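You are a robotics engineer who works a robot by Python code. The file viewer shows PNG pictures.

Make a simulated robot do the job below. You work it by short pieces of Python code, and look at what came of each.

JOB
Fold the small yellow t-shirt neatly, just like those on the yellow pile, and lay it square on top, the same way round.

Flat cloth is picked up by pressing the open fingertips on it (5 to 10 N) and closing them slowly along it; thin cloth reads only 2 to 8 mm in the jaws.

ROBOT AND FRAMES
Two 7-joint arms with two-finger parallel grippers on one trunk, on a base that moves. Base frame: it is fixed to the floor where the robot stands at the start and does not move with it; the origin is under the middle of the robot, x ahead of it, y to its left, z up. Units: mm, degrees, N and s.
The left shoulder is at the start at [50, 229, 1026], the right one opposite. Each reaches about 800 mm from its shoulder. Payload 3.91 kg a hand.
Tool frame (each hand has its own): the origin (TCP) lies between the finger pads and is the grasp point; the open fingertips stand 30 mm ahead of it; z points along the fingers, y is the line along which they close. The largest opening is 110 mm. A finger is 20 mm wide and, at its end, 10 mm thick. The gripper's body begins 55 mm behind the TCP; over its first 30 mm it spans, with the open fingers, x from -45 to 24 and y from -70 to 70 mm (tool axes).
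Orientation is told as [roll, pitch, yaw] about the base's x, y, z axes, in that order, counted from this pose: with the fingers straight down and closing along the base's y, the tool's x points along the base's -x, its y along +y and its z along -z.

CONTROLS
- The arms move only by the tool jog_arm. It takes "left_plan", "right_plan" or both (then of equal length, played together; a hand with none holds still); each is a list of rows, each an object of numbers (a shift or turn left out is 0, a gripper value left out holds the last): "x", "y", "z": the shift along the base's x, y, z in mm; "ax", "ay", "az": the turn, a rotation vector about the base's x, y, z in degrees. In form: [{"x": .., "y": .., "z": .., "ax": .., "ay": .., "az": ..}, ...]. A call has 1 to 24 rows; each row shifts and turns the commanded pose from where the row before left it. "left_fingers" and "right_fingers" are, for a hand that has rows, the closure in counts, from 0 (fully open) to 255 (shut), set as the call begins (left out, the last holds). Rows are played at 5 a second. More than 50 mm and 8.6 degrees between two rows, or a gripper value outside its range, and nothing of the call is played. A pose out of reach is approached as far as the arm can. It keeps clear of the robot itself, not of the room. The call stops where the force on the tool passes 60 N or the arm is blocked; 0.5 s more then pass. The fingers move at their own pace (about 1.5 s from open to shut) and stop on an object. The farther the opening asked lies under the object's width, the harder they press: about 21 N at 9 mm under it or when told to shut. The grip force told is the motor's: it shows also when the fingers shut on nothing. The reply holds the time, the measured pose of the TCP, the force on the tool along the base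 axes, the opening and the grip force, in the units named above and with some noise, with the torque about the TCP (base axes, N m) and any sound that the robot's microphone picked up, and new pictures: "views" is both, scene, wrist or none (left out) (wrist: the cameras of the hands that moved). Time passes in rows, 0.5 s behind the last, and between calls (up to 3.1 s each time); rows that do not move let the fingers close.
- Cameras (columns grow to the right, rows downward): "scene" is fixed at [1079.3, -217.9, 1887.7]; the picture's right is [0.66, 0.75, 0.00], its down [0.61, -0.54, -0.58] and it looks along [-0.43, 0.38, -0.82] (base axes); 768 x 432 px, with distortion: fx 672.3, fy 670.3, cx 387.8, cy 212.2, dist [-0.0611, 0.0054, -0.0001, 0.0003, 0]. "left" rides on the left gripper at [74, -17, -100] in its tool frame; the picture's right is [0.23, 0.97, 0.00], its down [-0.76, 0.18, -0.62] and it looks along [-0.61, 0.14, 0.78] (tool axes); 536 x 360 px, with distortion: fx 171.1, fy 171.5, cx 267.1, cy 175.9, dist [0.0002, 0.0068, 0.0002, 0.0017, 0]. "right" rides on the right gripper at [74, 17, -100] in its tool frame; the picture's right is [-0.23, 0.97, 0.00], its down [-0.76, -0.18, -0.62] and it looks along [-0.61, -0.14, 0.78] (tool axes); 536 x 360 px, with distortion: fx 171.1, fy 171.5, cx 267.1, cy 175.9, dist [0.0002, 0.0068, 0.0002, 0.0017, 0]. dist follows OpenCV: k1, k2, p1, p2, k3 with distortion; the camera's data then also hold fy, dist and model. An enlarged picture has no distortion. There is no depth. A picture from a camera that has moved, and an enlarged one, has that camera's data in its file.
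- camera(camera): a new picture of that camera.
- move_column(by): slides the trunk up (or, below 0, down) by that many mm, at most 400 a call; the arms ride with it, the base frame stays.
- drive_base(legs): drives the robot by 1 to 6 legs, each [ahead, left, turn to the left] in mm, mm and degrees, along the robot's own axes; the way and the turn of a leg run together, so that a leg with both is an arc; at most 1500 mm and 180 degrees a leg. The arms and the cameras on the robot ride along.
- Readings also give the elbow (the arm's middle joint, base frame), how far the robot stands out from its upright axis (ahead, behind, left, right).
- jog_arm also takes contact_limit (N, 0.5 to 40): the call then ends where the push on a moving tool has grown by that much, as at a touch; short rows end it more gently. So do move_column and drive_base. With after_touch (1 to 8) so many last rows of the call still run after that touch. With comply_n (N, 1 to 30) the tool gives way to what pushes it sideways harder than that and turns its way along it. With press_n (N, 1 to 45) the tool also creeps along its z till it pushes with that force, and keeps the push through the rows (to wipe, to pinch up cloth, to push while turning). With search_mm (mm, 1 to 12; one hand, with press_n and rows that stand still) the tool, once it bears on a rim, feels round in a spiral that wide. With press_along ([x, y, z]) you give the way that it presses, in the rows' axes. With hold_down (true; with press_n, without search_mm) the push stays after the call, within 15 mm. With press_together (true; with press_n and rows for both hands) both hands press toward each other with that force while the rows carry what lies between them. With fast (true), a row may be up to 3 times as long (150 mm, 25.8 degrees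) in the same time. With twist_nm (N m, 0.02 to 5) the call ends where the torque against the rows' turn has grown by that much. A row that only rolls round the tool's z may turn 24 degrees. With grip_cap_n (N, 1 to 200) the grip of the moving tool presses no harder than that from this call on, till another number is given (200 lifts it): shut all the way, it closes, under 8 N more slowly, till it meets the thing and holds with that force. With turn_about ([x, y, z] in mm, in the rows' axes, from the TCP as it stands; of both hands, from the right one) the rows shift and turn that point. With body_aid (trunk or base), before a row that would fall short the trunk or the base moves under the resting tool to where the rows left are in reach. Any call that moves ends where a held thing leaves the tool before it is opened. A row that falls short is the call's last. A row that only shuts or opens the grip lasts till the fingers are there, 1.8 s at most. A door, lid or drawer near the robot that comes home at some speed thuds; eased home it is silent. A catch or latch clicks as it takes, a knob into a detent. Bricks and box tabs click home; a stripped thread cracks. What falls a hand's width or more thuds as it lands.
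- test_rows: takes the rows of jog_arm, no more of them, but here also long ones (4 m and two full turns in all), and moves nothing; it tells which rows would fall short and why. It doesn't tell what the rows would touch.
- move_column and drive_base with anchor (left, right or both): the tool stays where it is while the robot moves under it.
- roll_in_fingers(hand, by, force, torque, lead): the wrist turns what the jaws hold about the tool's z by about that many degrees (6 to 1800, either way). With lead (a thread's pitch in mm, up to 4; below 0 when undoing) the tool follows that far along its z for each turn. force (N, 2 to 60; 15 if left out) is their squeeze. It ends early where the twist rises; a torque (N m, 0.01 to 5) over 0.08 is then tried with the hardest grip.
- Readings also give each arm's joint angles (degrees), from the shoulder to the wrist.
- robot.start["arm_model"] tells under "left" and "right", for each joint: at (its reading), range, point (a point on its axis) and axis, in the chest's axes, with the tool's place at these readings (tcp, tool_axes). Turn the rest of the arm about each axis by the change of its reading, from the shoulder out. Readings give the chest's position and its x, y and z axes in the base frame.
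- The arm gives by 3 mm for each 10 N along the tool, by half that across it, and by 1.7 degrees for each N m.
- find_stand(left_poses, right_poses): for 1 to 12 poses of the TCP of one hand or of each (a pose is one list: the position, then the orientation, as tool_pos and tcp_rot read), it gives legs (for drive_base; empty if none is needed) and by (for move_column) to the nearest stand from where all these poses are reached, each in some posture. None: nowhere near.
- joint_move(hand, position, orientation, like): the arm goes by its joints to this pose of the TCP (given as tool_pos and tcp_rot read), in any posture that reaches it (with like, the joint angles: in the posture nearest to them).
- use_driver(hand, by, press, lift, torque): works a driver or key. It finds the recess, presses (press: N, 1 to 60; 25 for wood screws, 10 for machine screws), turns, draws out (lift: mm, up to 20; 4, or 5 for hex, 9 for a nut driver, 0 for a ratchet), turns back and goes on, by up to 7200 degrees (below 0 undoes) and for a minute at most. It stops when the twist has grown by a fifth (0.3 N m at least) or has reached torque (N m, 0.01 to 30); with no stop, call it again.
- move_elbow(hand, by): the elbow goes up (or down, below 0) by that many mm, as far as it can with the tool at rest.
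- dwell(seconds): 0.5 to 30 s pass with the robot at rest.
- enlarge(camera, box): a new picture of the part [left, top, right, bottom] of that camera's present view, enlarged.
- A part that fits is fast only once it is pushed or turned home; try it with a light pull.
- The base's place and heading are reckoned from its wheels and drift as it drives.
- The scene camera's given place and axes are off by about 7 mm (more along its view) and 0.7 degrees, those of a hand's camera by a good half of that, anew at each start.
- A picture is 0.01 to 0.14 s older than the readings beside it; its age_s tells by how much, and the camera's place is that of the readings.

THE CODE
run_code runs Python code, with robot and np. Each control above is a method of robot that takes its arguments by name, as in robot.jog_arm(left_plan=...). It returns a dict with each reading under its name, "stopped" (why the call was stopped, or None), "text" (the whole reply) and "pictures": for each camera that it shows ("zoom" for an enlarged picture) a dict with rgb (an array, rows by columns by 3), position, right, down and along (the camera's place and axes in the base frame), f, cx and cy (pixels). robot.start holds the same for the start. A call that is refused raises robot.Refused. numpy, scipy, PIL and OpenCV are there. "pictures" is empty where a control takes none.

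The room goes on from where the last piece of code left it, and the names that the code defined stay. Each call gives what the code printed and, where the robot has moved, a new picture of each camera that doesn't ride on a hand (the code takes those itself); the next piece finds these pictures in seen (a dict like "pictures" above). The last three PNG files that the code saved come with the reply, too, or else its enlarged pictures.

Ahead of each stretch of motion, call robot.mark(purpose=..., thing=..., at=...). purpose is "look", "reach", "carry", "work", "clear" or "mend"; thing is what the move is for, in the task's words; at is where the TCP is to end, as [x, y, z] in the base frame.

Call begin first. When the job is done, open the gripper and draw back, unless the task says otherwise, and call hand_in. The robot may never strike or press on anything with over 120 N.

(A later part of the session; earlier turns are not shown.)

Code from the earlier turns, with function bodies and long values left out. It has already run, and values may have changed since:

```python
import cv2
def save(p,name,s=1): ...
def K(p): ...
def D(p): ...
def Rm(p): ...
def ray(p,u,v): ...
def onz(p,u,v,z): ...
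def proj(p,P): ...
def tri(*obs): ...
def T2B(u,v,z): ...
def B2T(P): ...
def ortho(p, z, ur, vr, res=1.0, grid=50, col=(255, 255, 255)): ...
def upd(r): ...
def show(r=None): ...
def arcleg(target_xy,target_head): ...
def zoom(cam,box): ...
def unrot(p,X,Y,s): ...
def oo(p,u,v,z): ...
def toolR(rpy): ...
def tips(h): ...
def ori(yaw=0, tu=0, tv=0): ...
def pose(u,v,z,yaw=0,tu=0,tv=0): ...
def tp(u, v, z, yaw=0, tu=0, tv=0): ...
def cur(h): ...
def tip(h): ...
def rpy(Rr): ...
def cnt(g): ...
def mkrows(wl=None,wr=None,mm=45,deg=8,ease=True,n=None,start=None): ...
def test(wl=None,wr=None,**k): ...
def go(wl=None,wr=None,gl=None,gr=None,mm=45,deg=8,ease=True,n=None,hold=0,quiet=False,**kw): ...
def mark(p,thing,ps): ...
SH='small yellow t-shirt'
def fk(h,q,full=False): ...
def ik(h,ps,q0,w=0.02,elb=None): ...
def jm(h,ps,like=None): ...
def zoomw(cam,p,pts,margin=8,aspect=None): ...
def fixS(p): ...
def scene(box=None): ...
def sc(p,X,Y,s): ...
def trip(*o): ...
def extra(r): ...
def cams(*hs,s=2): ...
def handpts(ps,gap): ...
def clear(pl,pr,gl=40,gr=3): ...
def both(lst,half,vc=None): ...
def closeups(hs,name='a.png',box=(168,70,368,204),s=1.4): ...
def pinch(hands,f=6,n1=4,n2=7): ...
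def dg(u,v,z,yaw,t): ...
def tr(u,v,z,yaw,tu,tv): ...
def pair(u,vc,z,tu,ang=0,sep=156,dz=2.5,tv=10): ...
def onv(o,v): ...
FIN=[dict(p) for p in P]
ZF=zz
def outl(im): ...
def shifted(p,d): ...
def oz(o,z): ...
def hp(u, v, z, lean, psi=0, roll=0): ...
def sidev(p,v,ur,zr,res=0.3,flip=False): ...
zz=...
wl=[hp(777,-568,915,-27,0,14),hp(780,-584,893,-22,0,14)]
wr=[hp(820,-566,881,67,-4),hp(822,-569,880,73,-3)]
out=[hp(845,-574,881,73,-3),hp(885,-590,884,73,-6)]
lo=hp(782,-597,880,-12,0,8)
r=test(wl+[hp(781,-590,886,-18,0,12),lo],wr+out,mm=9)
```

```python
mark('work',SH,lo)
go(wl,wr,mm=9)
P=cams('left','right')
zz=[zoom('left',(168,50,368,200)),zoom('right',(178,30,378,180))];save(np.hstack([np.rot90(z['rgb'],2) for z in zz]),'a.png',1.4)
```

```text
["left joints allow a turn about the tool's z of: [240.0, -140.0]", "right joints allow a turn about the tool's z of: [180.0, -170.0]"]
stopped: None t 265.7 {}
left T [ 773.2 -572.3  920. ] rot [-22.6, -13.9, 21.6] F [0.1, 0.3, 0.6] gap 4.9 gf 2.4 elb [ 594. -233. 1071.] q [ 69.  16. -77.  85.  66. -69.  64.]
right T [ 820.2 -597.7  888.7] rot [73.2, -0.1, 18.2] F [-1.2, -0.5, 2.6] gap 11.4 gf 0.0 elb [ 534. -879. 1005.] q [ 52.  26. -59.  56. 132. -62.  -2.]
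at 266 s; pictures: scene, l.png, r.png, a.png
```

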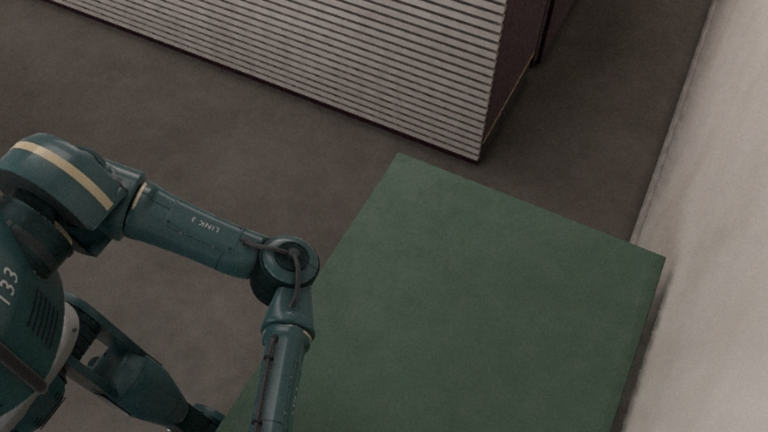

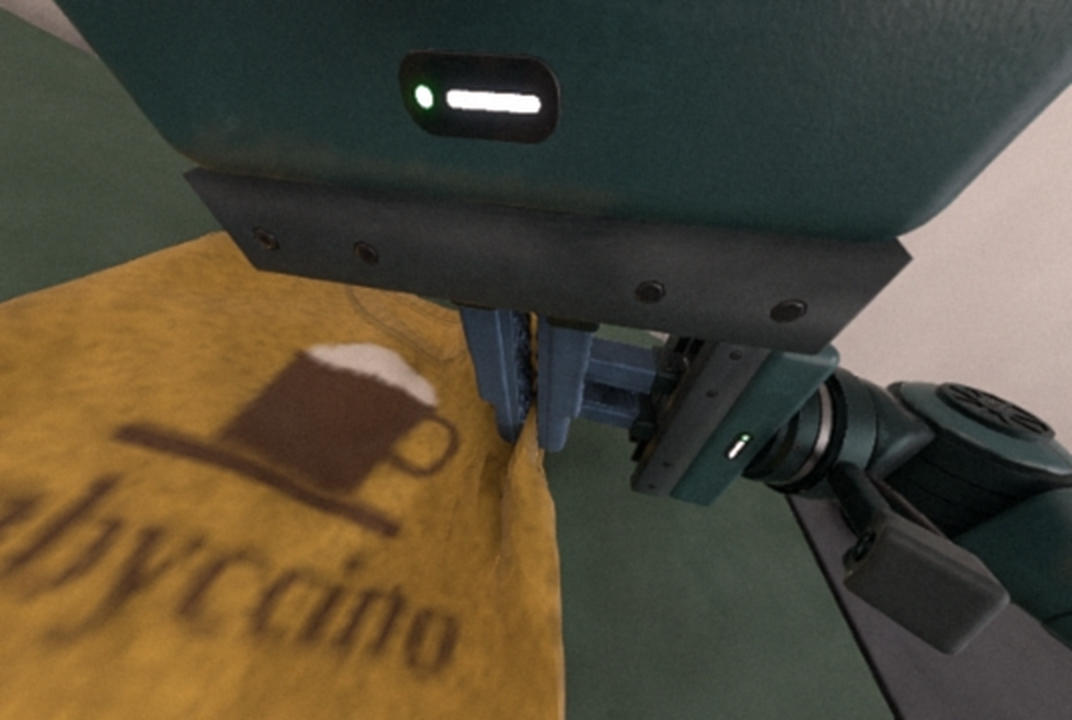

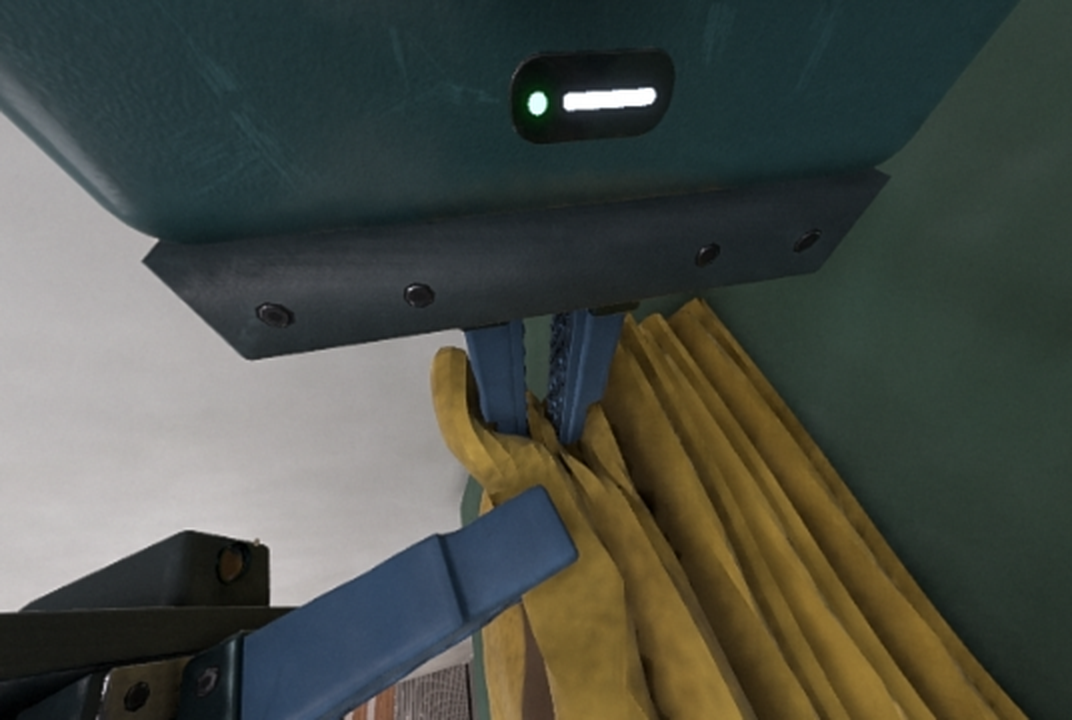

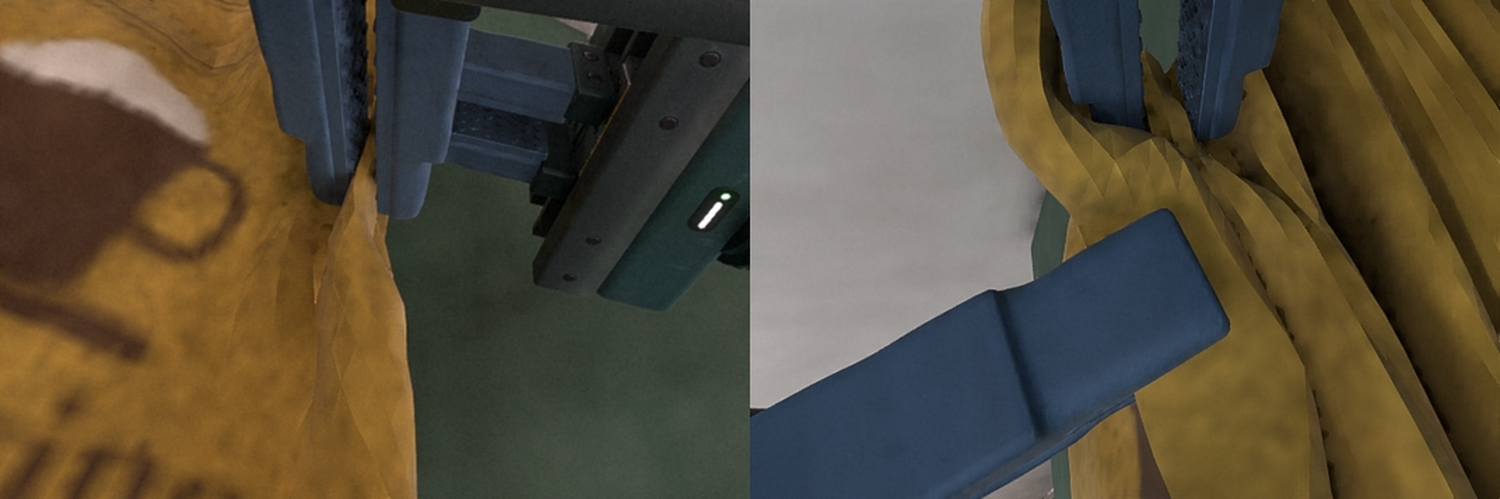

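```python
wr=[hp(826,-570,884,73,-3),hp(852,-577,884,73,-4),hp(884,-596,886,72,-8),hp(880,-660,905,62,-12)]
wl=[hp(780,-584,892,-22,0,14),hp(780,-585,890,-21,0,13),hp(781,-592,885,-14,0,8),hp(782,-601,881,-4,0,2)]
print([round(clear(a,b,5,12)) for a,b in zip(wl,wr)])
r=test(wl,wr,mm=12)
if 'every row' in r['text']:
    mark('clear',SH,wr[-1])
    go(wl,wr,mm=12)
    P=cams('left','right')
    zz=[zoom('left',(168,50,368,200)),zoom('right',(178,0,418,180))];save(np.hstack([np.rot90(z['rgb'],2) for z in zz]),'a.png',1.4)
```

```text
[25, 51, 60, 64]
13 rows: every row is in reach
["left joints allow a turn about the tool's z of: [230.0, -110.0]", "right joints allow a turn about the tool's z of: [180.0, -180.0]"]
stopped: None t 268.8 {}
left T [ 781.2 -599.   911.7] rot [-3.8, -1.8, 21.1] F [0.0, 0.2, 0.4] gap 4.9 gf 1.9 elb [ 608. -337. 1102.] q [ 76.  -3. -80.  57.  73. -87.  60.]
right T [ 874.5 -686.6  918.5] rot [61.9, 0.1, 9.5] F [0.0, 0.1, -0.3] gap 12.1 gf 0.0 elb [ 548. -906. 1055.] q [ 62.  32. -64.  51. 128. -64.   6.]
at 269 s; pictures: scene, l.png, r.png, a.png
```

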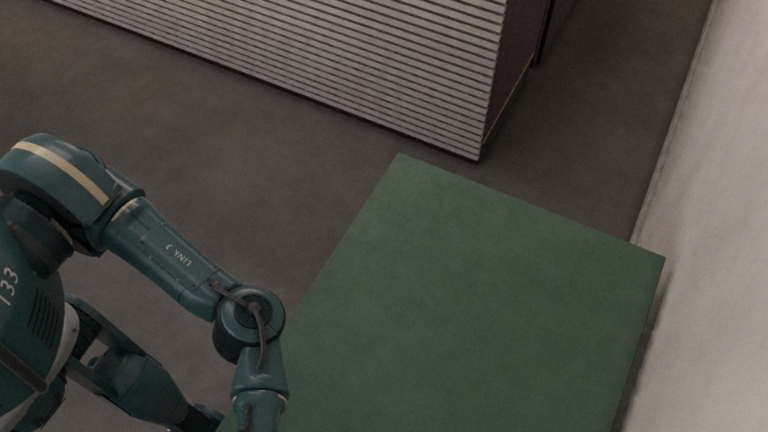

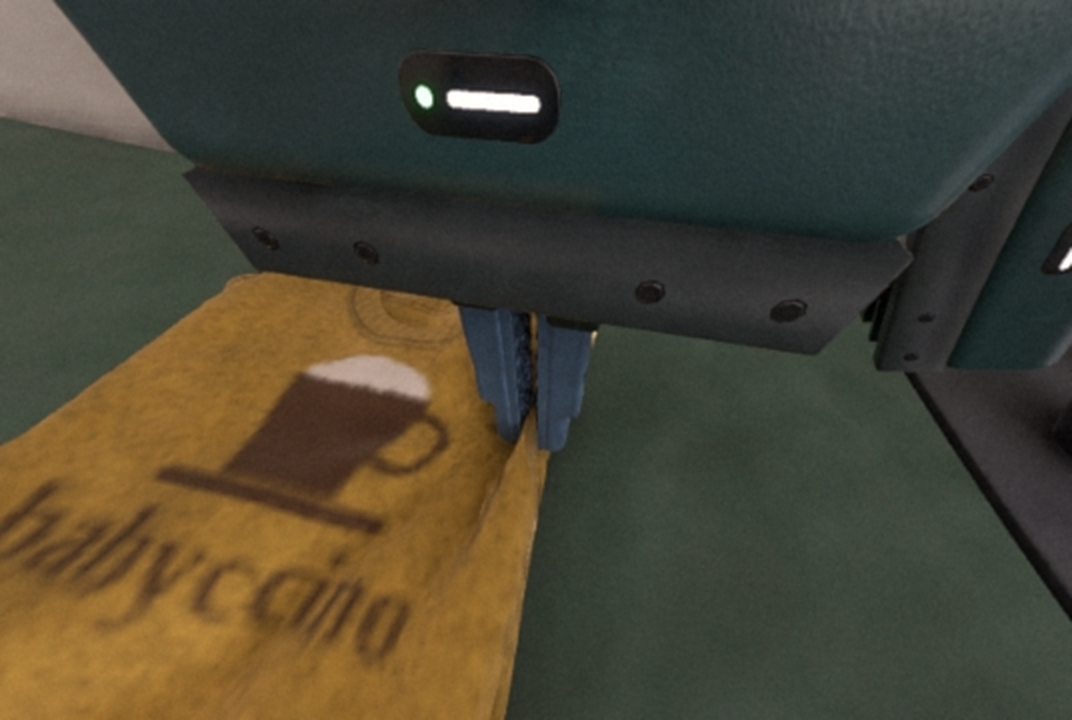

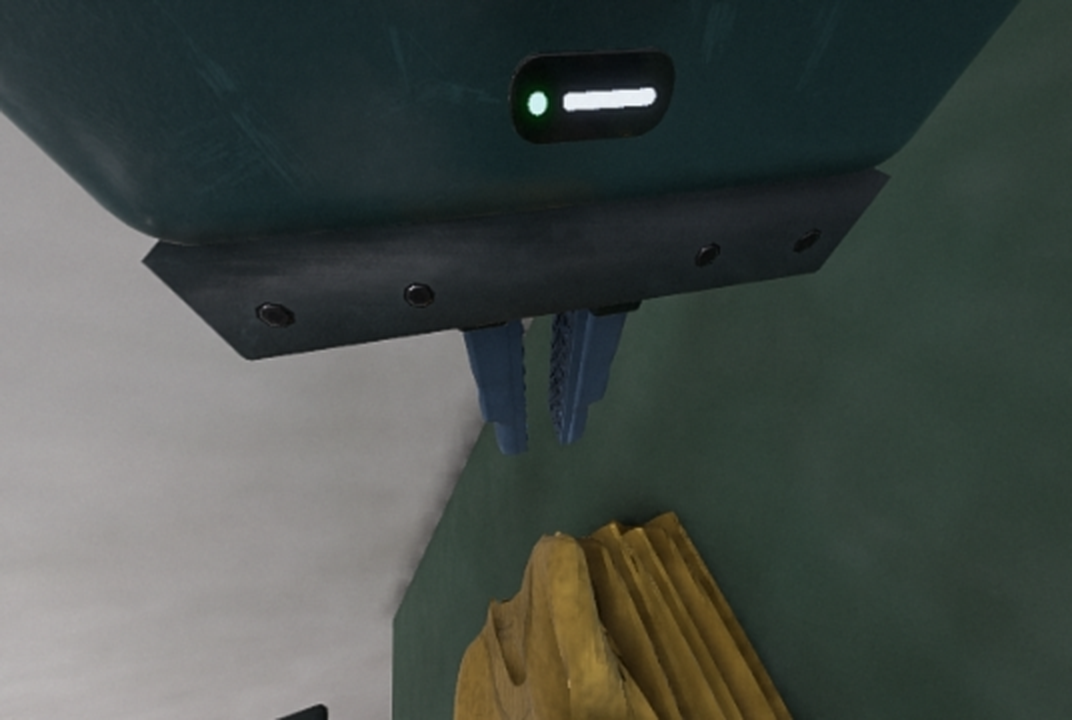

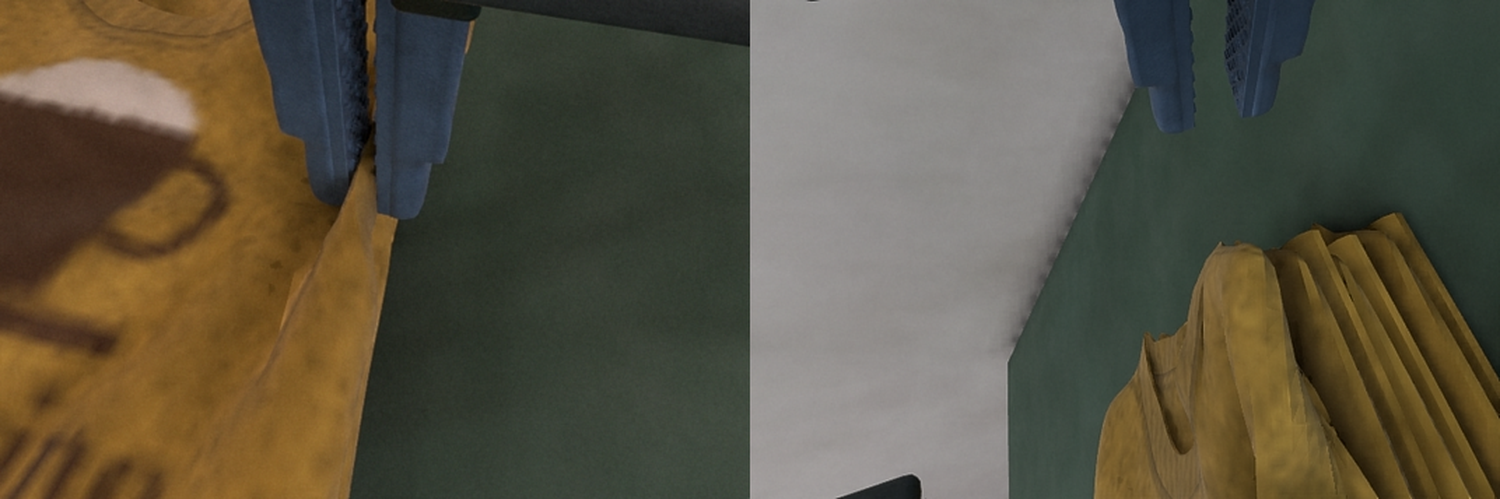

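```python
fl=hp(755,-415,1040,-12,0,0);fr=hp(755,-630,1040,12,0,0)
wl=[hp(782,-598,915,-4,0,2),hp(772,-520,985,-9,0,0),fl]
wr=[hp(872,-672,920,55,-11),hp(820,-690,985,32,-6),fr]
print([round(clear(a,b,g,g)) for a,b,g in zip(wl,wr,(30,80,110))])
r=test(wl,wr,mm=35)
if 'every row' in r['text']:
    mark('clear',SH,fl)
    r=upd(robot.jog_arm(left_plan=[{'x':0}]*2,left_fingers=cnt(22)))
    go(wl[:1],wr[:1],n=2,quiet=True)
    go(wl[1:],wr[1:],gl=110,gr=110,mm=40)
    P=cams('left','right')
    zz=[zoom('left',(90,0,400,208)),zoom('right',(136,0,446,208))];save(np.hstack([np.rot90(z['rgb'],2) for z in zz]),'a.png',1.4)
    save(np.hstack([outl(ortho(p,874,(600,960),(-680,-360),0.55)) for p in zz]),'b.png',1)
```

```text
[62, 79, 80]
9 rows: every row is in reach
["left joints allow a turn about the tool's z of: [230.0, -110.0]", "right joints allow a turn about the tool's z of: [170.0, -190.0]"]
["left joints allow a turn about the tool's z of: [230.0, -110.0]", "right joints allow a turn about the tool's z of: [120.0, -230.0]"]
stopped: None t 272.4 {}
left T [ 754.9 -408.5 1069. ] rot [-12.1, 0.3, 21.0] F [0.2, -0.1, -0.4] gap 109.9 gf 0.0 elb [ 581. -148. 1150.] q [  83.   32.  -65.   90.   91. -101.   57.]
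right T [ 755.  -635.3 1070.2] rot [11.8, 0.3, 21.3] F [-0.1, 0.1, 0.0] gap 110.0 gf 0.1 elb [ 574. -907. 1204.] q [ 96.  33. -84.  88. 102. -90.  56.]
at 272 s; pictures: scene, r.png, a.png, b.png
```

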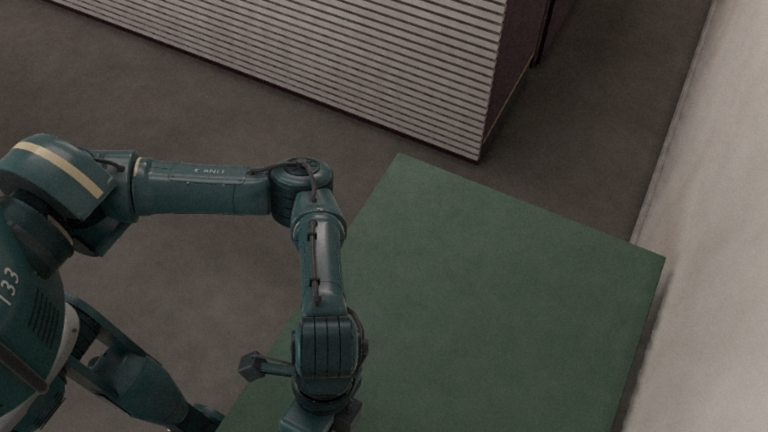

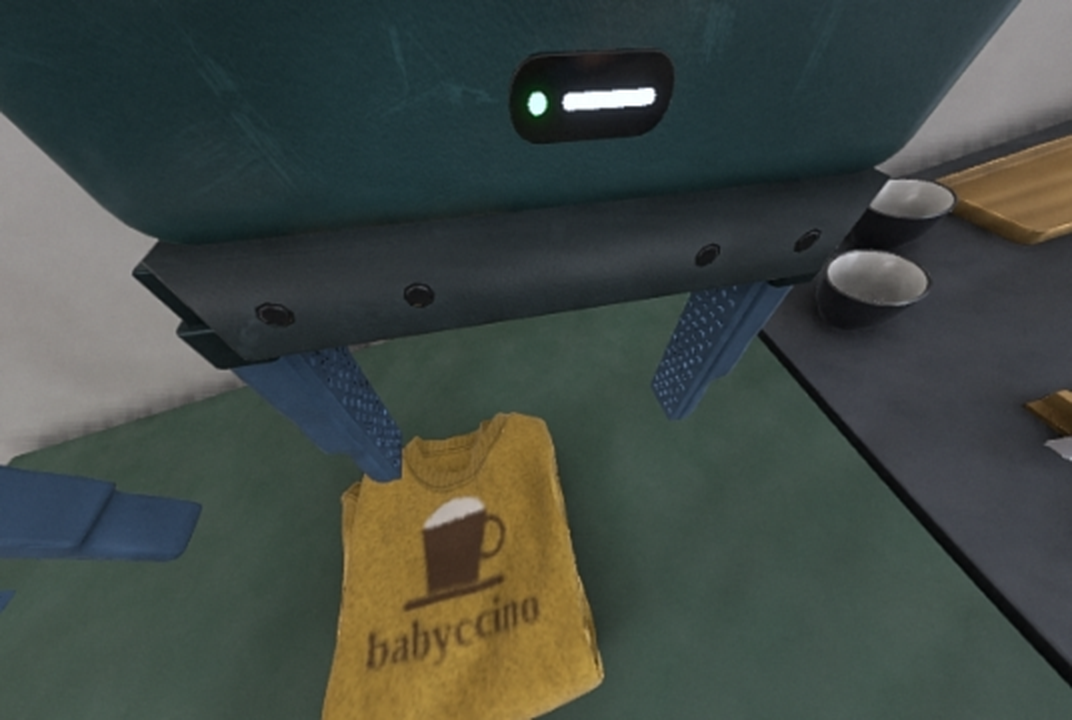

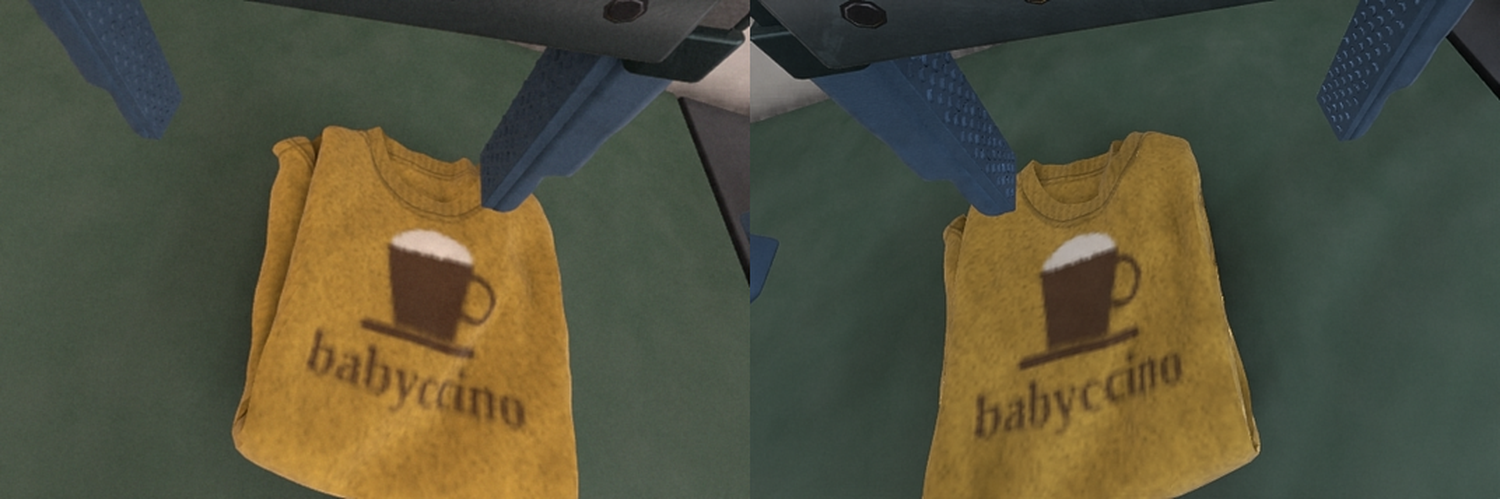

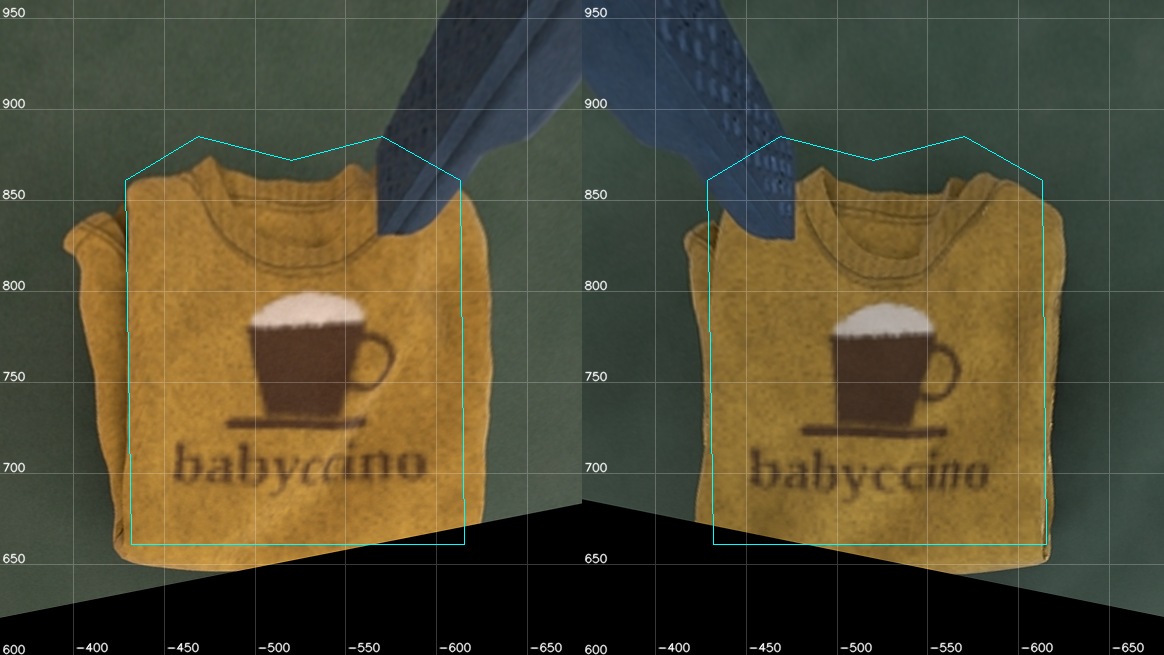

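```python
OV=[dict(p) for p in P];ZO=zz
def hpf(im,s1=1.0,s2=6):
    g=im.astype(np.float32).mean(2);return cv2.GaussianBlur(g,(0,0),s1)-cv2.GaussianBlur(g,(0,0),s2)
def ncc(a,b,w):
    f=lambda x:cv2.GaussianBlur(x,(0,0),w)
    return f(a*b)/np.sqrt(f(a*a)*f(b*b)+1e-3)
def heights(pl,pr,off,ur=(640,890),vr=(-640,-390),zs=np.arange(845,915,1.5),w=7):
    pr=shifted(pr,off);C=[]
    for z in zs: C.append(ncc(hpf(ortho(pl,z,ur,vr,1,0)),hpf(ortho(pr,z,ur,vr,1,0)),w))
    C=np.array(C);return zs[C.argmax(0)],C.max(0)
def taboff(pl,pr,ur,vr):
    a=hpf(ortho(pl,801,ur,vr,1,0),2,14);b=hpf(ortho(pr,801,ur,vr,1,0),2,14);m=28
    R_=cv2.matchTemplate(a,b[m:-m,m:-m],cv2.TM_CCOEFF_NORMED);y,x=np.unravel_index(R_.argmax(),R_.shape);return m-y,m-x,round(float(R_.max()),2)
print(taboff(ZO[0],ZO[1],(930,1080),(-420,-250)),taboff(ZO[0],ZO[1],(930,1090),(-580,-420)),taboff(OV[0],OV[1],(930,1090),(-580,-420)),taboff(OV[0],OV[1],(700,900),(-370,-220)),taboff(OV[0],OV[1],(700,900),(-860,-730)))
zq=[zoom('left',(190,0,340,130)),zoom('right',(215,0,385,160))]
best=[]
for du in range(0,12):
    H,C=heights(zq[0],zq[1],(du,10,0),ur=(680,850),vr=(-600,-440),zs=np.arange(855,910,2.5));best.append(round(float(C.mean()),3))
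print(best);du=int(np.argmax(best))
H,C=heights(ZO[0],ZO[1],(du,10,0))
for u in range(870,660,-20): print(u,[int(H[890-u,-390-v]) if C[890-u,-390-v]>.45 else 0 for v in range(-410,-630,-15)])
```

```text
(np.int64(-17), np.int64(21), 0.06) (np.int64(4), np.int64(15), 0.25) (np.int64(7), np.int64(13), 0.31) (np.int64(-1), np.int64(12), 0.4) (np.int64(7), np.int64(4), 0.29)
[0.326, 0.391, 0.471, 0.548, 0.597, 0.6, 0.556, 0.487, 0.411, 0.345, 0.296, 0.267]
870 [0, 0, 0, 0, 866, 869, 870, 876, 875, 867, 0, 0, 0, 0, 0]
850 [872, 878, 0, 0, 0, 872, 872, 882, 875, 0, 0, 0, 0, 885, 884]
830 [0, 882, 882, 0, 875, 875, 875, 879, 876, 0, 0, 0, 0, 887, 887]
810 [866, 902, 884, 885, 881, 879, 881, 882, 885, 888, 894, 912, 894, 890, 890]
790 [861, 899, 897, 888, 887, 885, 885, 887, 893, 896, 896, 897, 894, 896, 896]
770 [864, 893, 893, 891, 890, 887, 887, 888, 890, 894, 897, 897, 896, 897, 896]
750 [867, 891, 891, 893, 891, 888, 888, 890, 894, 894, 896, 896, 900, 900, 899]
730 [869, 891, 891, 891, 891, 891, 893, 893, 894, 894, 888, 0, 900, 899, 899]
710 [0, 846, 891, 890, 890, 891, 894, 894, 891, 887, 894, 897, 899, 897, 897]
690 [0, 0, 0, 890, 890, 891, 894, 893, 888, 887, 896, 897, 899, 897, 896]
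670 [0, 0, 0, 0, 0, 0, 0, 0, 885, 0, 0, 0, 0, 0, 0]
at 272 s; pictures: 544_zoom.png, 545_zoom.png
```

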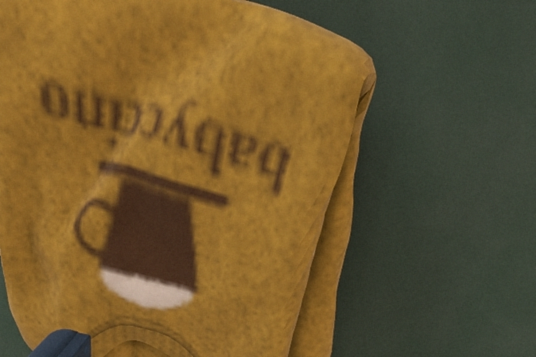

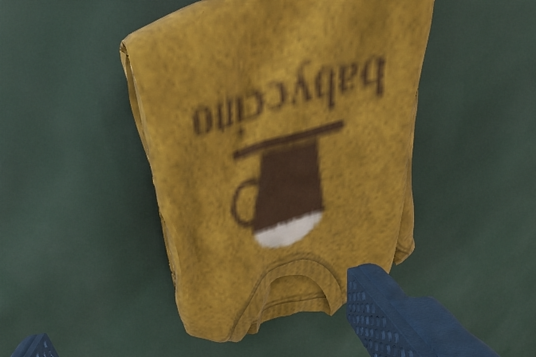

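```python
print(taboff(FIN[0],FIN[1],(880,1040),(-600,-440)),taboff(FIN[0],FIN[1],(550,650),(-620,-420)))
H0,C0=heights(ZF[0],ZF[1],(5,10,0))
for u in range(870,660,-40): print(u,[int(H0[890-u,-390-v]) if C0[890-u,-390-v]>.4 else 0 for v in range(-410,-630,-15)])
z1_=zoom('left',(250,10,350,150))
save(np.rot90(z1_['rgb'],2),'a.png',2)
save(ortho(z1_,868,(660,880),(-470,-370),0.22,grid=20),'b.png',1)
```

```text
(np.int64(4), np.int64(28), 0.71) (np.int64(1), np.int64(13), 0.8)
870 [0, 867, 861, 846, 900, 860, 914, 845, 845, 912, 846, 864, 878, 0, 0]
830 [882, 875, 878, 864, 866, 867, 867, 863, 864, 866, 866, 0, 878, 878, 860]
790 [860, 878, 879, 878, 876, 876, 875, 876, 878, 878, 0, 0, 881, 881, 881]
750 [864, 878, 0, 882, 879, 878, 878, 879, 881, 881, 879, 879, 884, 884, 875]
710 [869, 846, 881, 881, 879, 881, 882, 884, 882, 882, 882, 882, 882, 885, 867]
670 [870, 848, 0, 863, 876, 897, 908, 914, 914, 909, 894, 884, 872, 0, 873]
at 272 s; pictures: a.png, b.png
```

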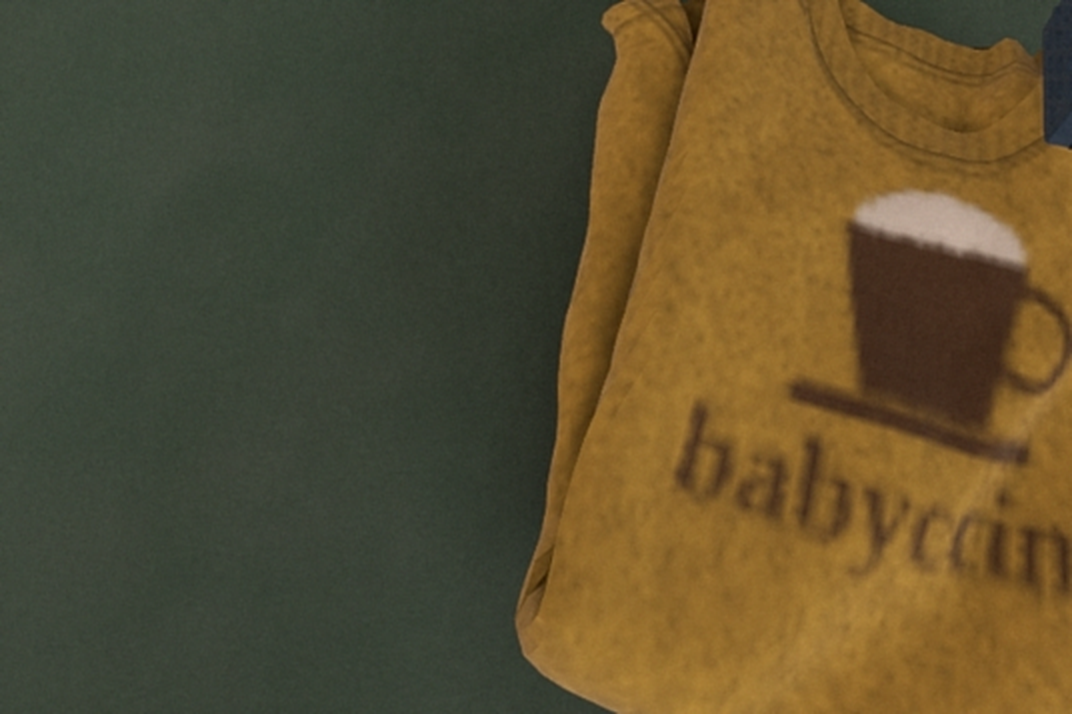

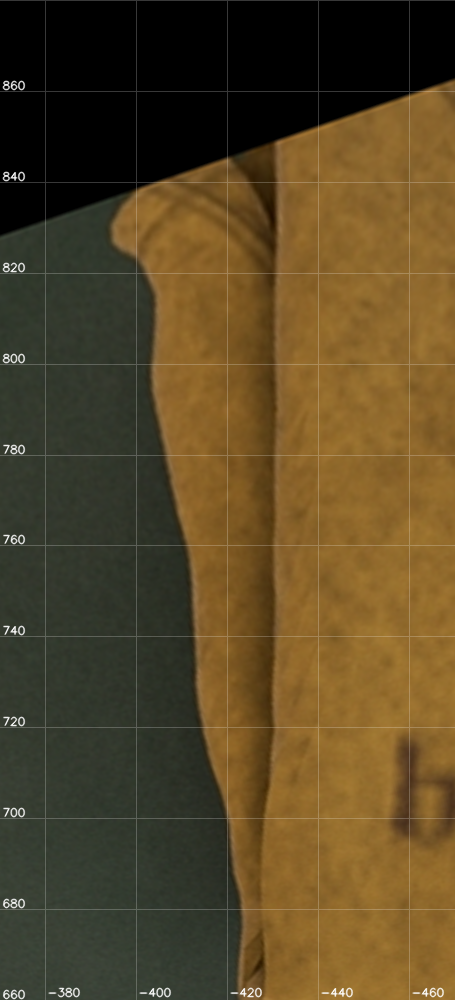

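```python
hovR=hp(776,-452,935,0,0,0);preL=hp(815,-372,890,-60,8)
wl=[hp(785,-365,975,-38,4),preL];wr=[hp(768,-520,1000,6,0),hovR]
print([round(clear(a,b,g,g)) for a,b,g in zip(wl,wr,(60,32))],round(clear(preL,hp(776,-452,868,0),3,32)))
r=test(wl,wr,mm=35)
if 'every row' in r['text']:
    mark('reach',SH,hp(776,-452,870,0))
    go(wl,wr,gl=2,gr=32,mm=35)
    P=cams('left','right')
    zr_=zoom('right',(190,0,460,190))
    save(ortho(zr_,880,(680,920),(-580,-340),0.3,grid=20),'a.png',1)
```

```text
[76, 44] 46
8 rows: every row is in reach
["left joints allow a turn about the tool's z of: [180.0, -170.0]", "right joints allow a turn about the tool's z of: [110.0, -230.0]"]
stopped: None t 274.5 {}
left T [ 811.4 -346.   904.9] rot [-59.8, -0.2, 29.5] F [0.1, -0.2, -0.2] gap 1.3 gf 0.1 elb [ 497. -109. 1015.] q [ 46.  40. -46.  70. 113. -67.  13.]
right T [ 776.3 -451.8  964.4] rot [0.3, 0.0, 21.5] F [-0.1, 0.3, 0.2] gap 32.0 gf 0.2 elb [ 612. -704. 1173.] q [ 90.  -6. -94.  55.  92. -86.  60.]
at 274 s; pictures: scene, l.png, r.png, a.png
```

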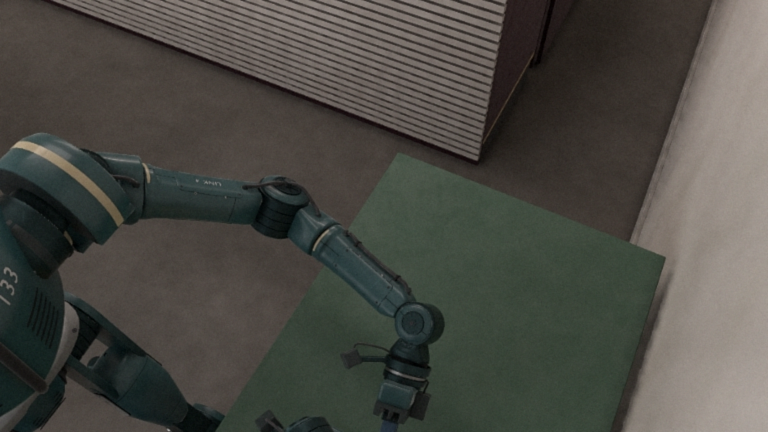

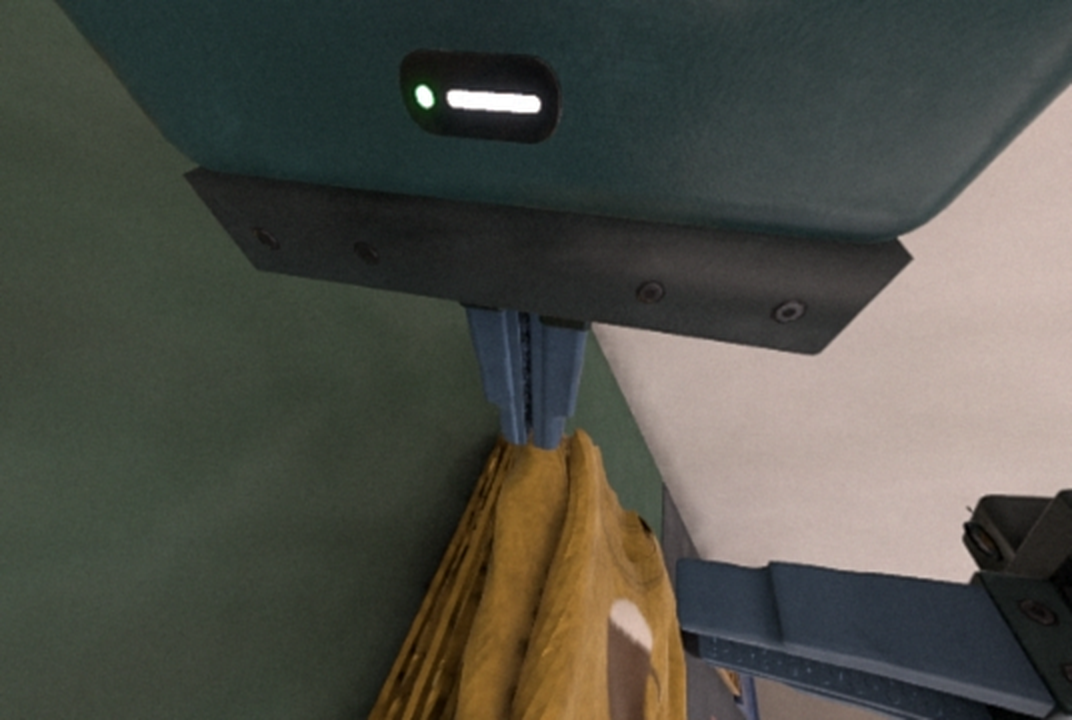

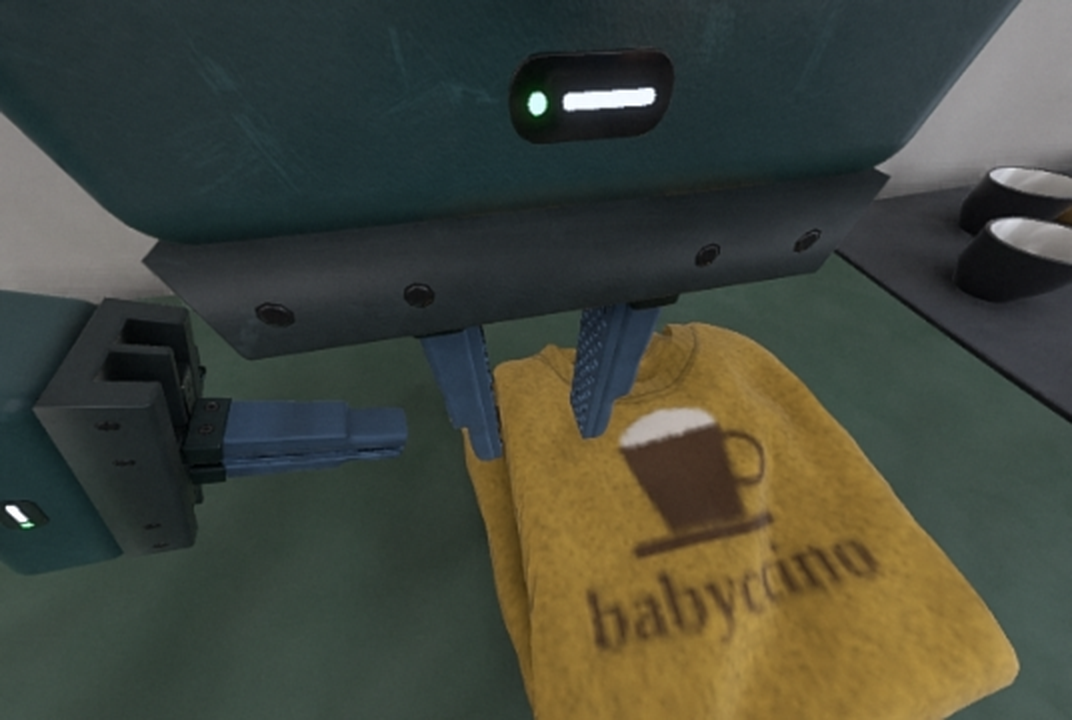

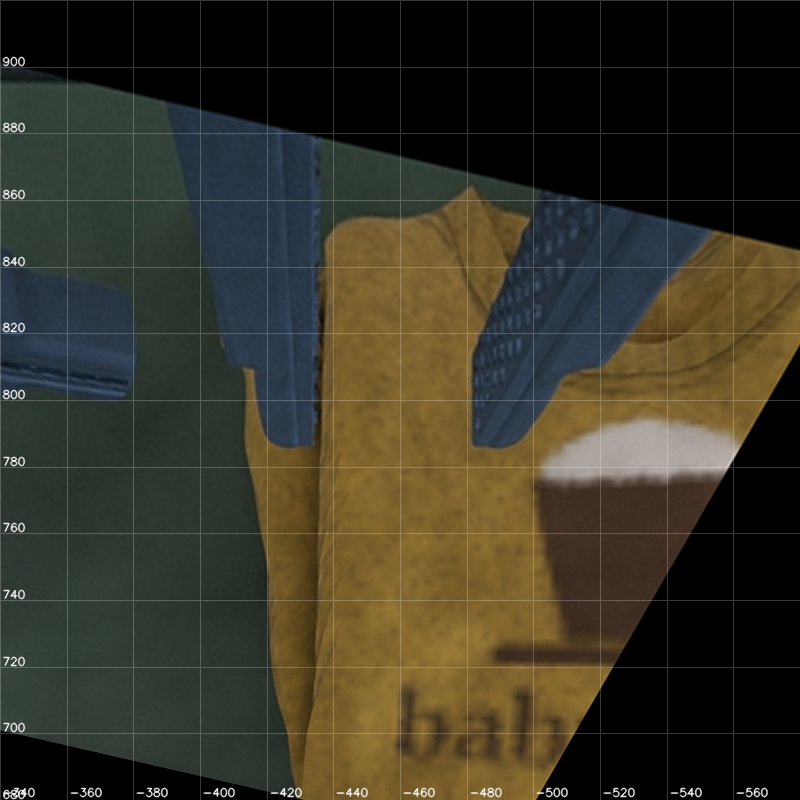

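```python
pin=hp(776,-448,874,0,0)
r=test(None,[pin],mm=22)
if 'every row' in r['text']:
    go(None,[pin],mm=22)
    ok=pinch(['right'],f=4,n1=3,n2=7);print(ok)
    P=cams('left','right')
    zz=[zoom('left',(158,20,358,170)),zoom('right',(198,70,358,190))];save(np.hstack([np.rot90(z['rgb'],2) for z in zz]),'a.png',1.4)
```

```text
4 rows: every row is in reach
["right joints allow a turn about the tool's z of: [110.0, -230.0]"]
stopped: None t 275.8 {}
left T [ 810.9 -346.1  904.8] rot [-59.8, -0.1, 29.5] F [0.0, 0.0, -0.1] gap 1.3 gf 0.1 elb [ 497. -108. 1015.] q [ 46.  40. -46.  70. 113. -68.  13.]
right T [ 775.8 -448.8  903.9] rot [0.3, -0.1, 21.5] F [0.1, 0.3, 0.2] gap 32.0 gf 0.1 elb [ 608. -695. 1138.] q [ 84.  -8. -96.  52.  88. -81.  59.]
press None [('right', array([ 775.8, -448.2,  870.3]), [-0.2, 0.0, 1.7])]
press None [('right', array([ 775.5, -448.3,  869.4]), [-0.1, 0.3, 3.3])]
close None [('right', array([ 776.3, -449.2,  870.4]), [1.2, -1.1, 4.2], 4.3, 20.9)]
True
at 280 s; pictures: scene, l.png, r.png, a.png
```

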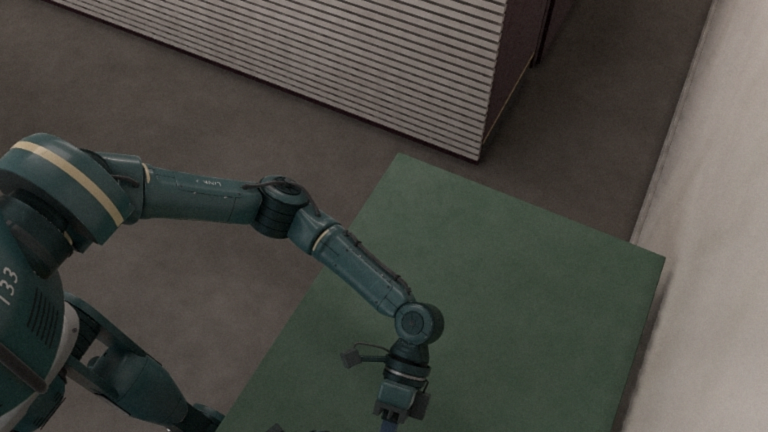

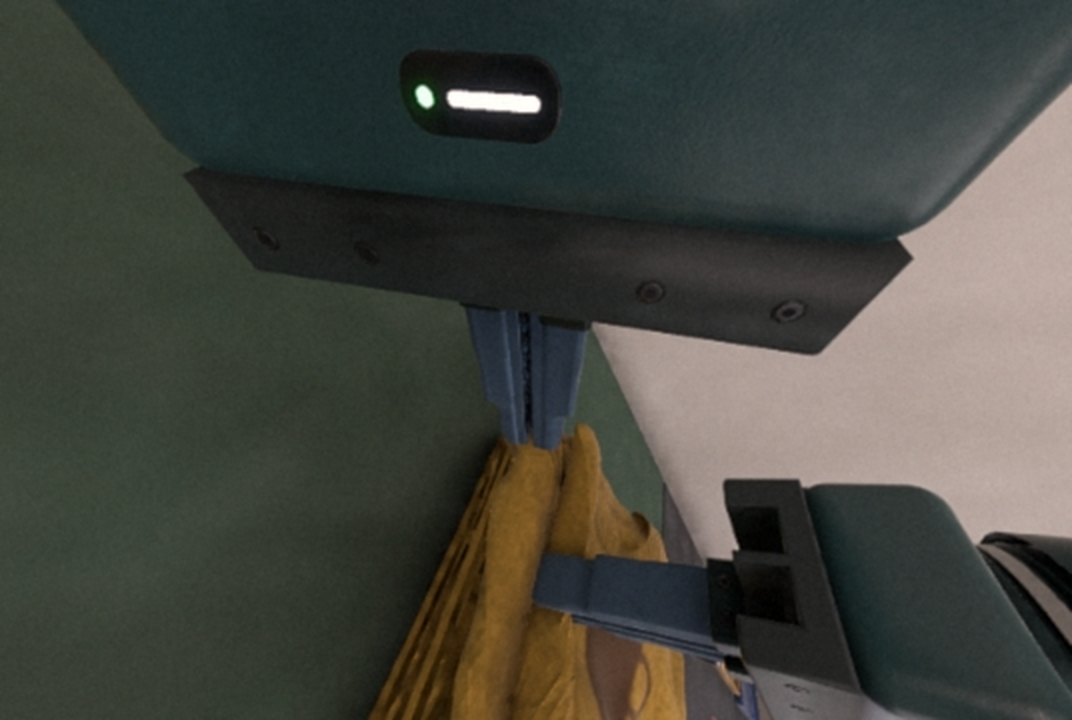

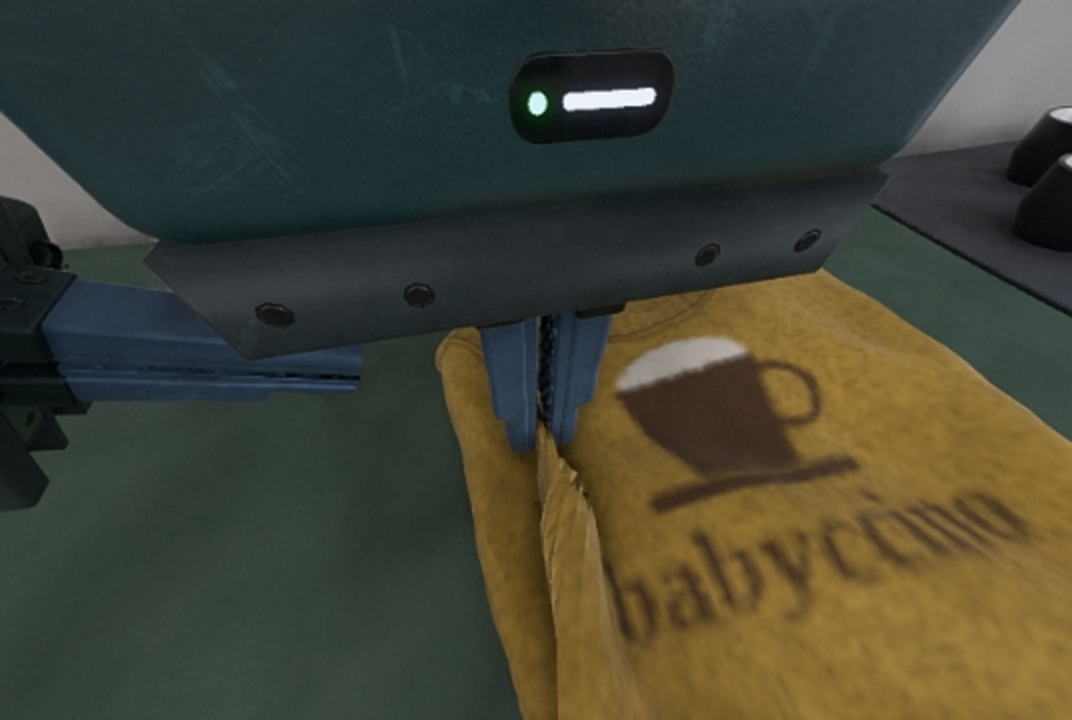

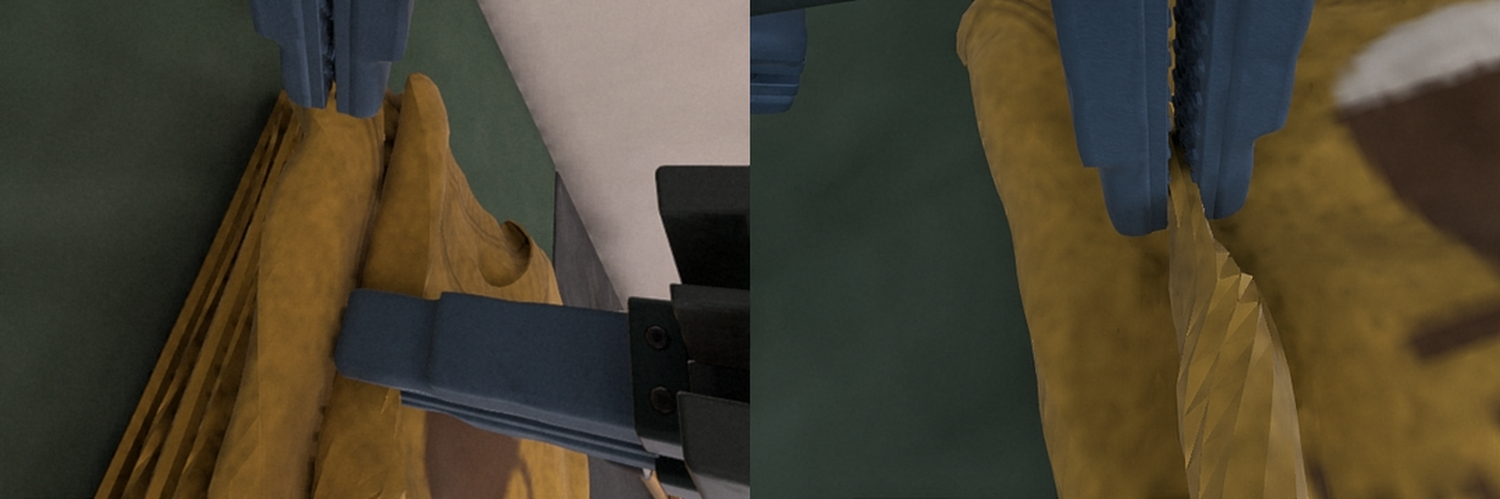

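```python
wr=[hp(776,-452,890,3,0,3),hp(774,-468,918,15,0,11),hp(772,-486,926,25,0,13)]
wl=[hp(815,-376,890,-60,8),hp(815,-384,889,-60,8),hp(815,-392,888,-60,8)]
print([round(clear(a,b,2,5)) for a,b in zip(wl,wr)],[round(clear(hp(812,v,z,-58,6),wr[-1],2,5)) for v,z in ((-430,878),(-480,878),(-490,885))])
r=test(wl,wr,mm=12)
if 'every row' in r['text']:
    mark('mend',SH,wr[-1])
    go(wl,wr,mm=12)
    P=cams('left','right')
    zz=[zoom('left',(158,20,358,170)),zoom('right',(198,50,378,185))];save(np.hstack([np.rot90(z['rgb'],2) for z in zz]),'a.png',1.4)
```

```text
[55, 67, 82] [59, 34, 25]
8 rows: every row is in reach
["left joints allow a turn about the tool's z of: [190.0, -180.0]", "right joints allow a turn about the tool's z of: [110.0, -240.0]"]
stopped: None t 282.5 {}
left T [ 811.7 -366.3  903.3] rot [-59.7, -0.1, 29.5] F [0.5, -0.3, -0.3] gap 1.3 gf 0.2 elb [ 501. -116. 1012.] q [ 46.  39. -47.  71. 112. -66.  15.]
right T [ 765.1 -498.2  951.3] rot [25.1, -12.9, 21.2] F [-0.5, 0.5, -0.3] gap 4.0 gf 20.8 elb [ 598. -850. 1136.] q [ 82.  21. -90.  90.  80. -59.  66.]
at 283 s; pictures: scene, l.png, r.png, a.png
```

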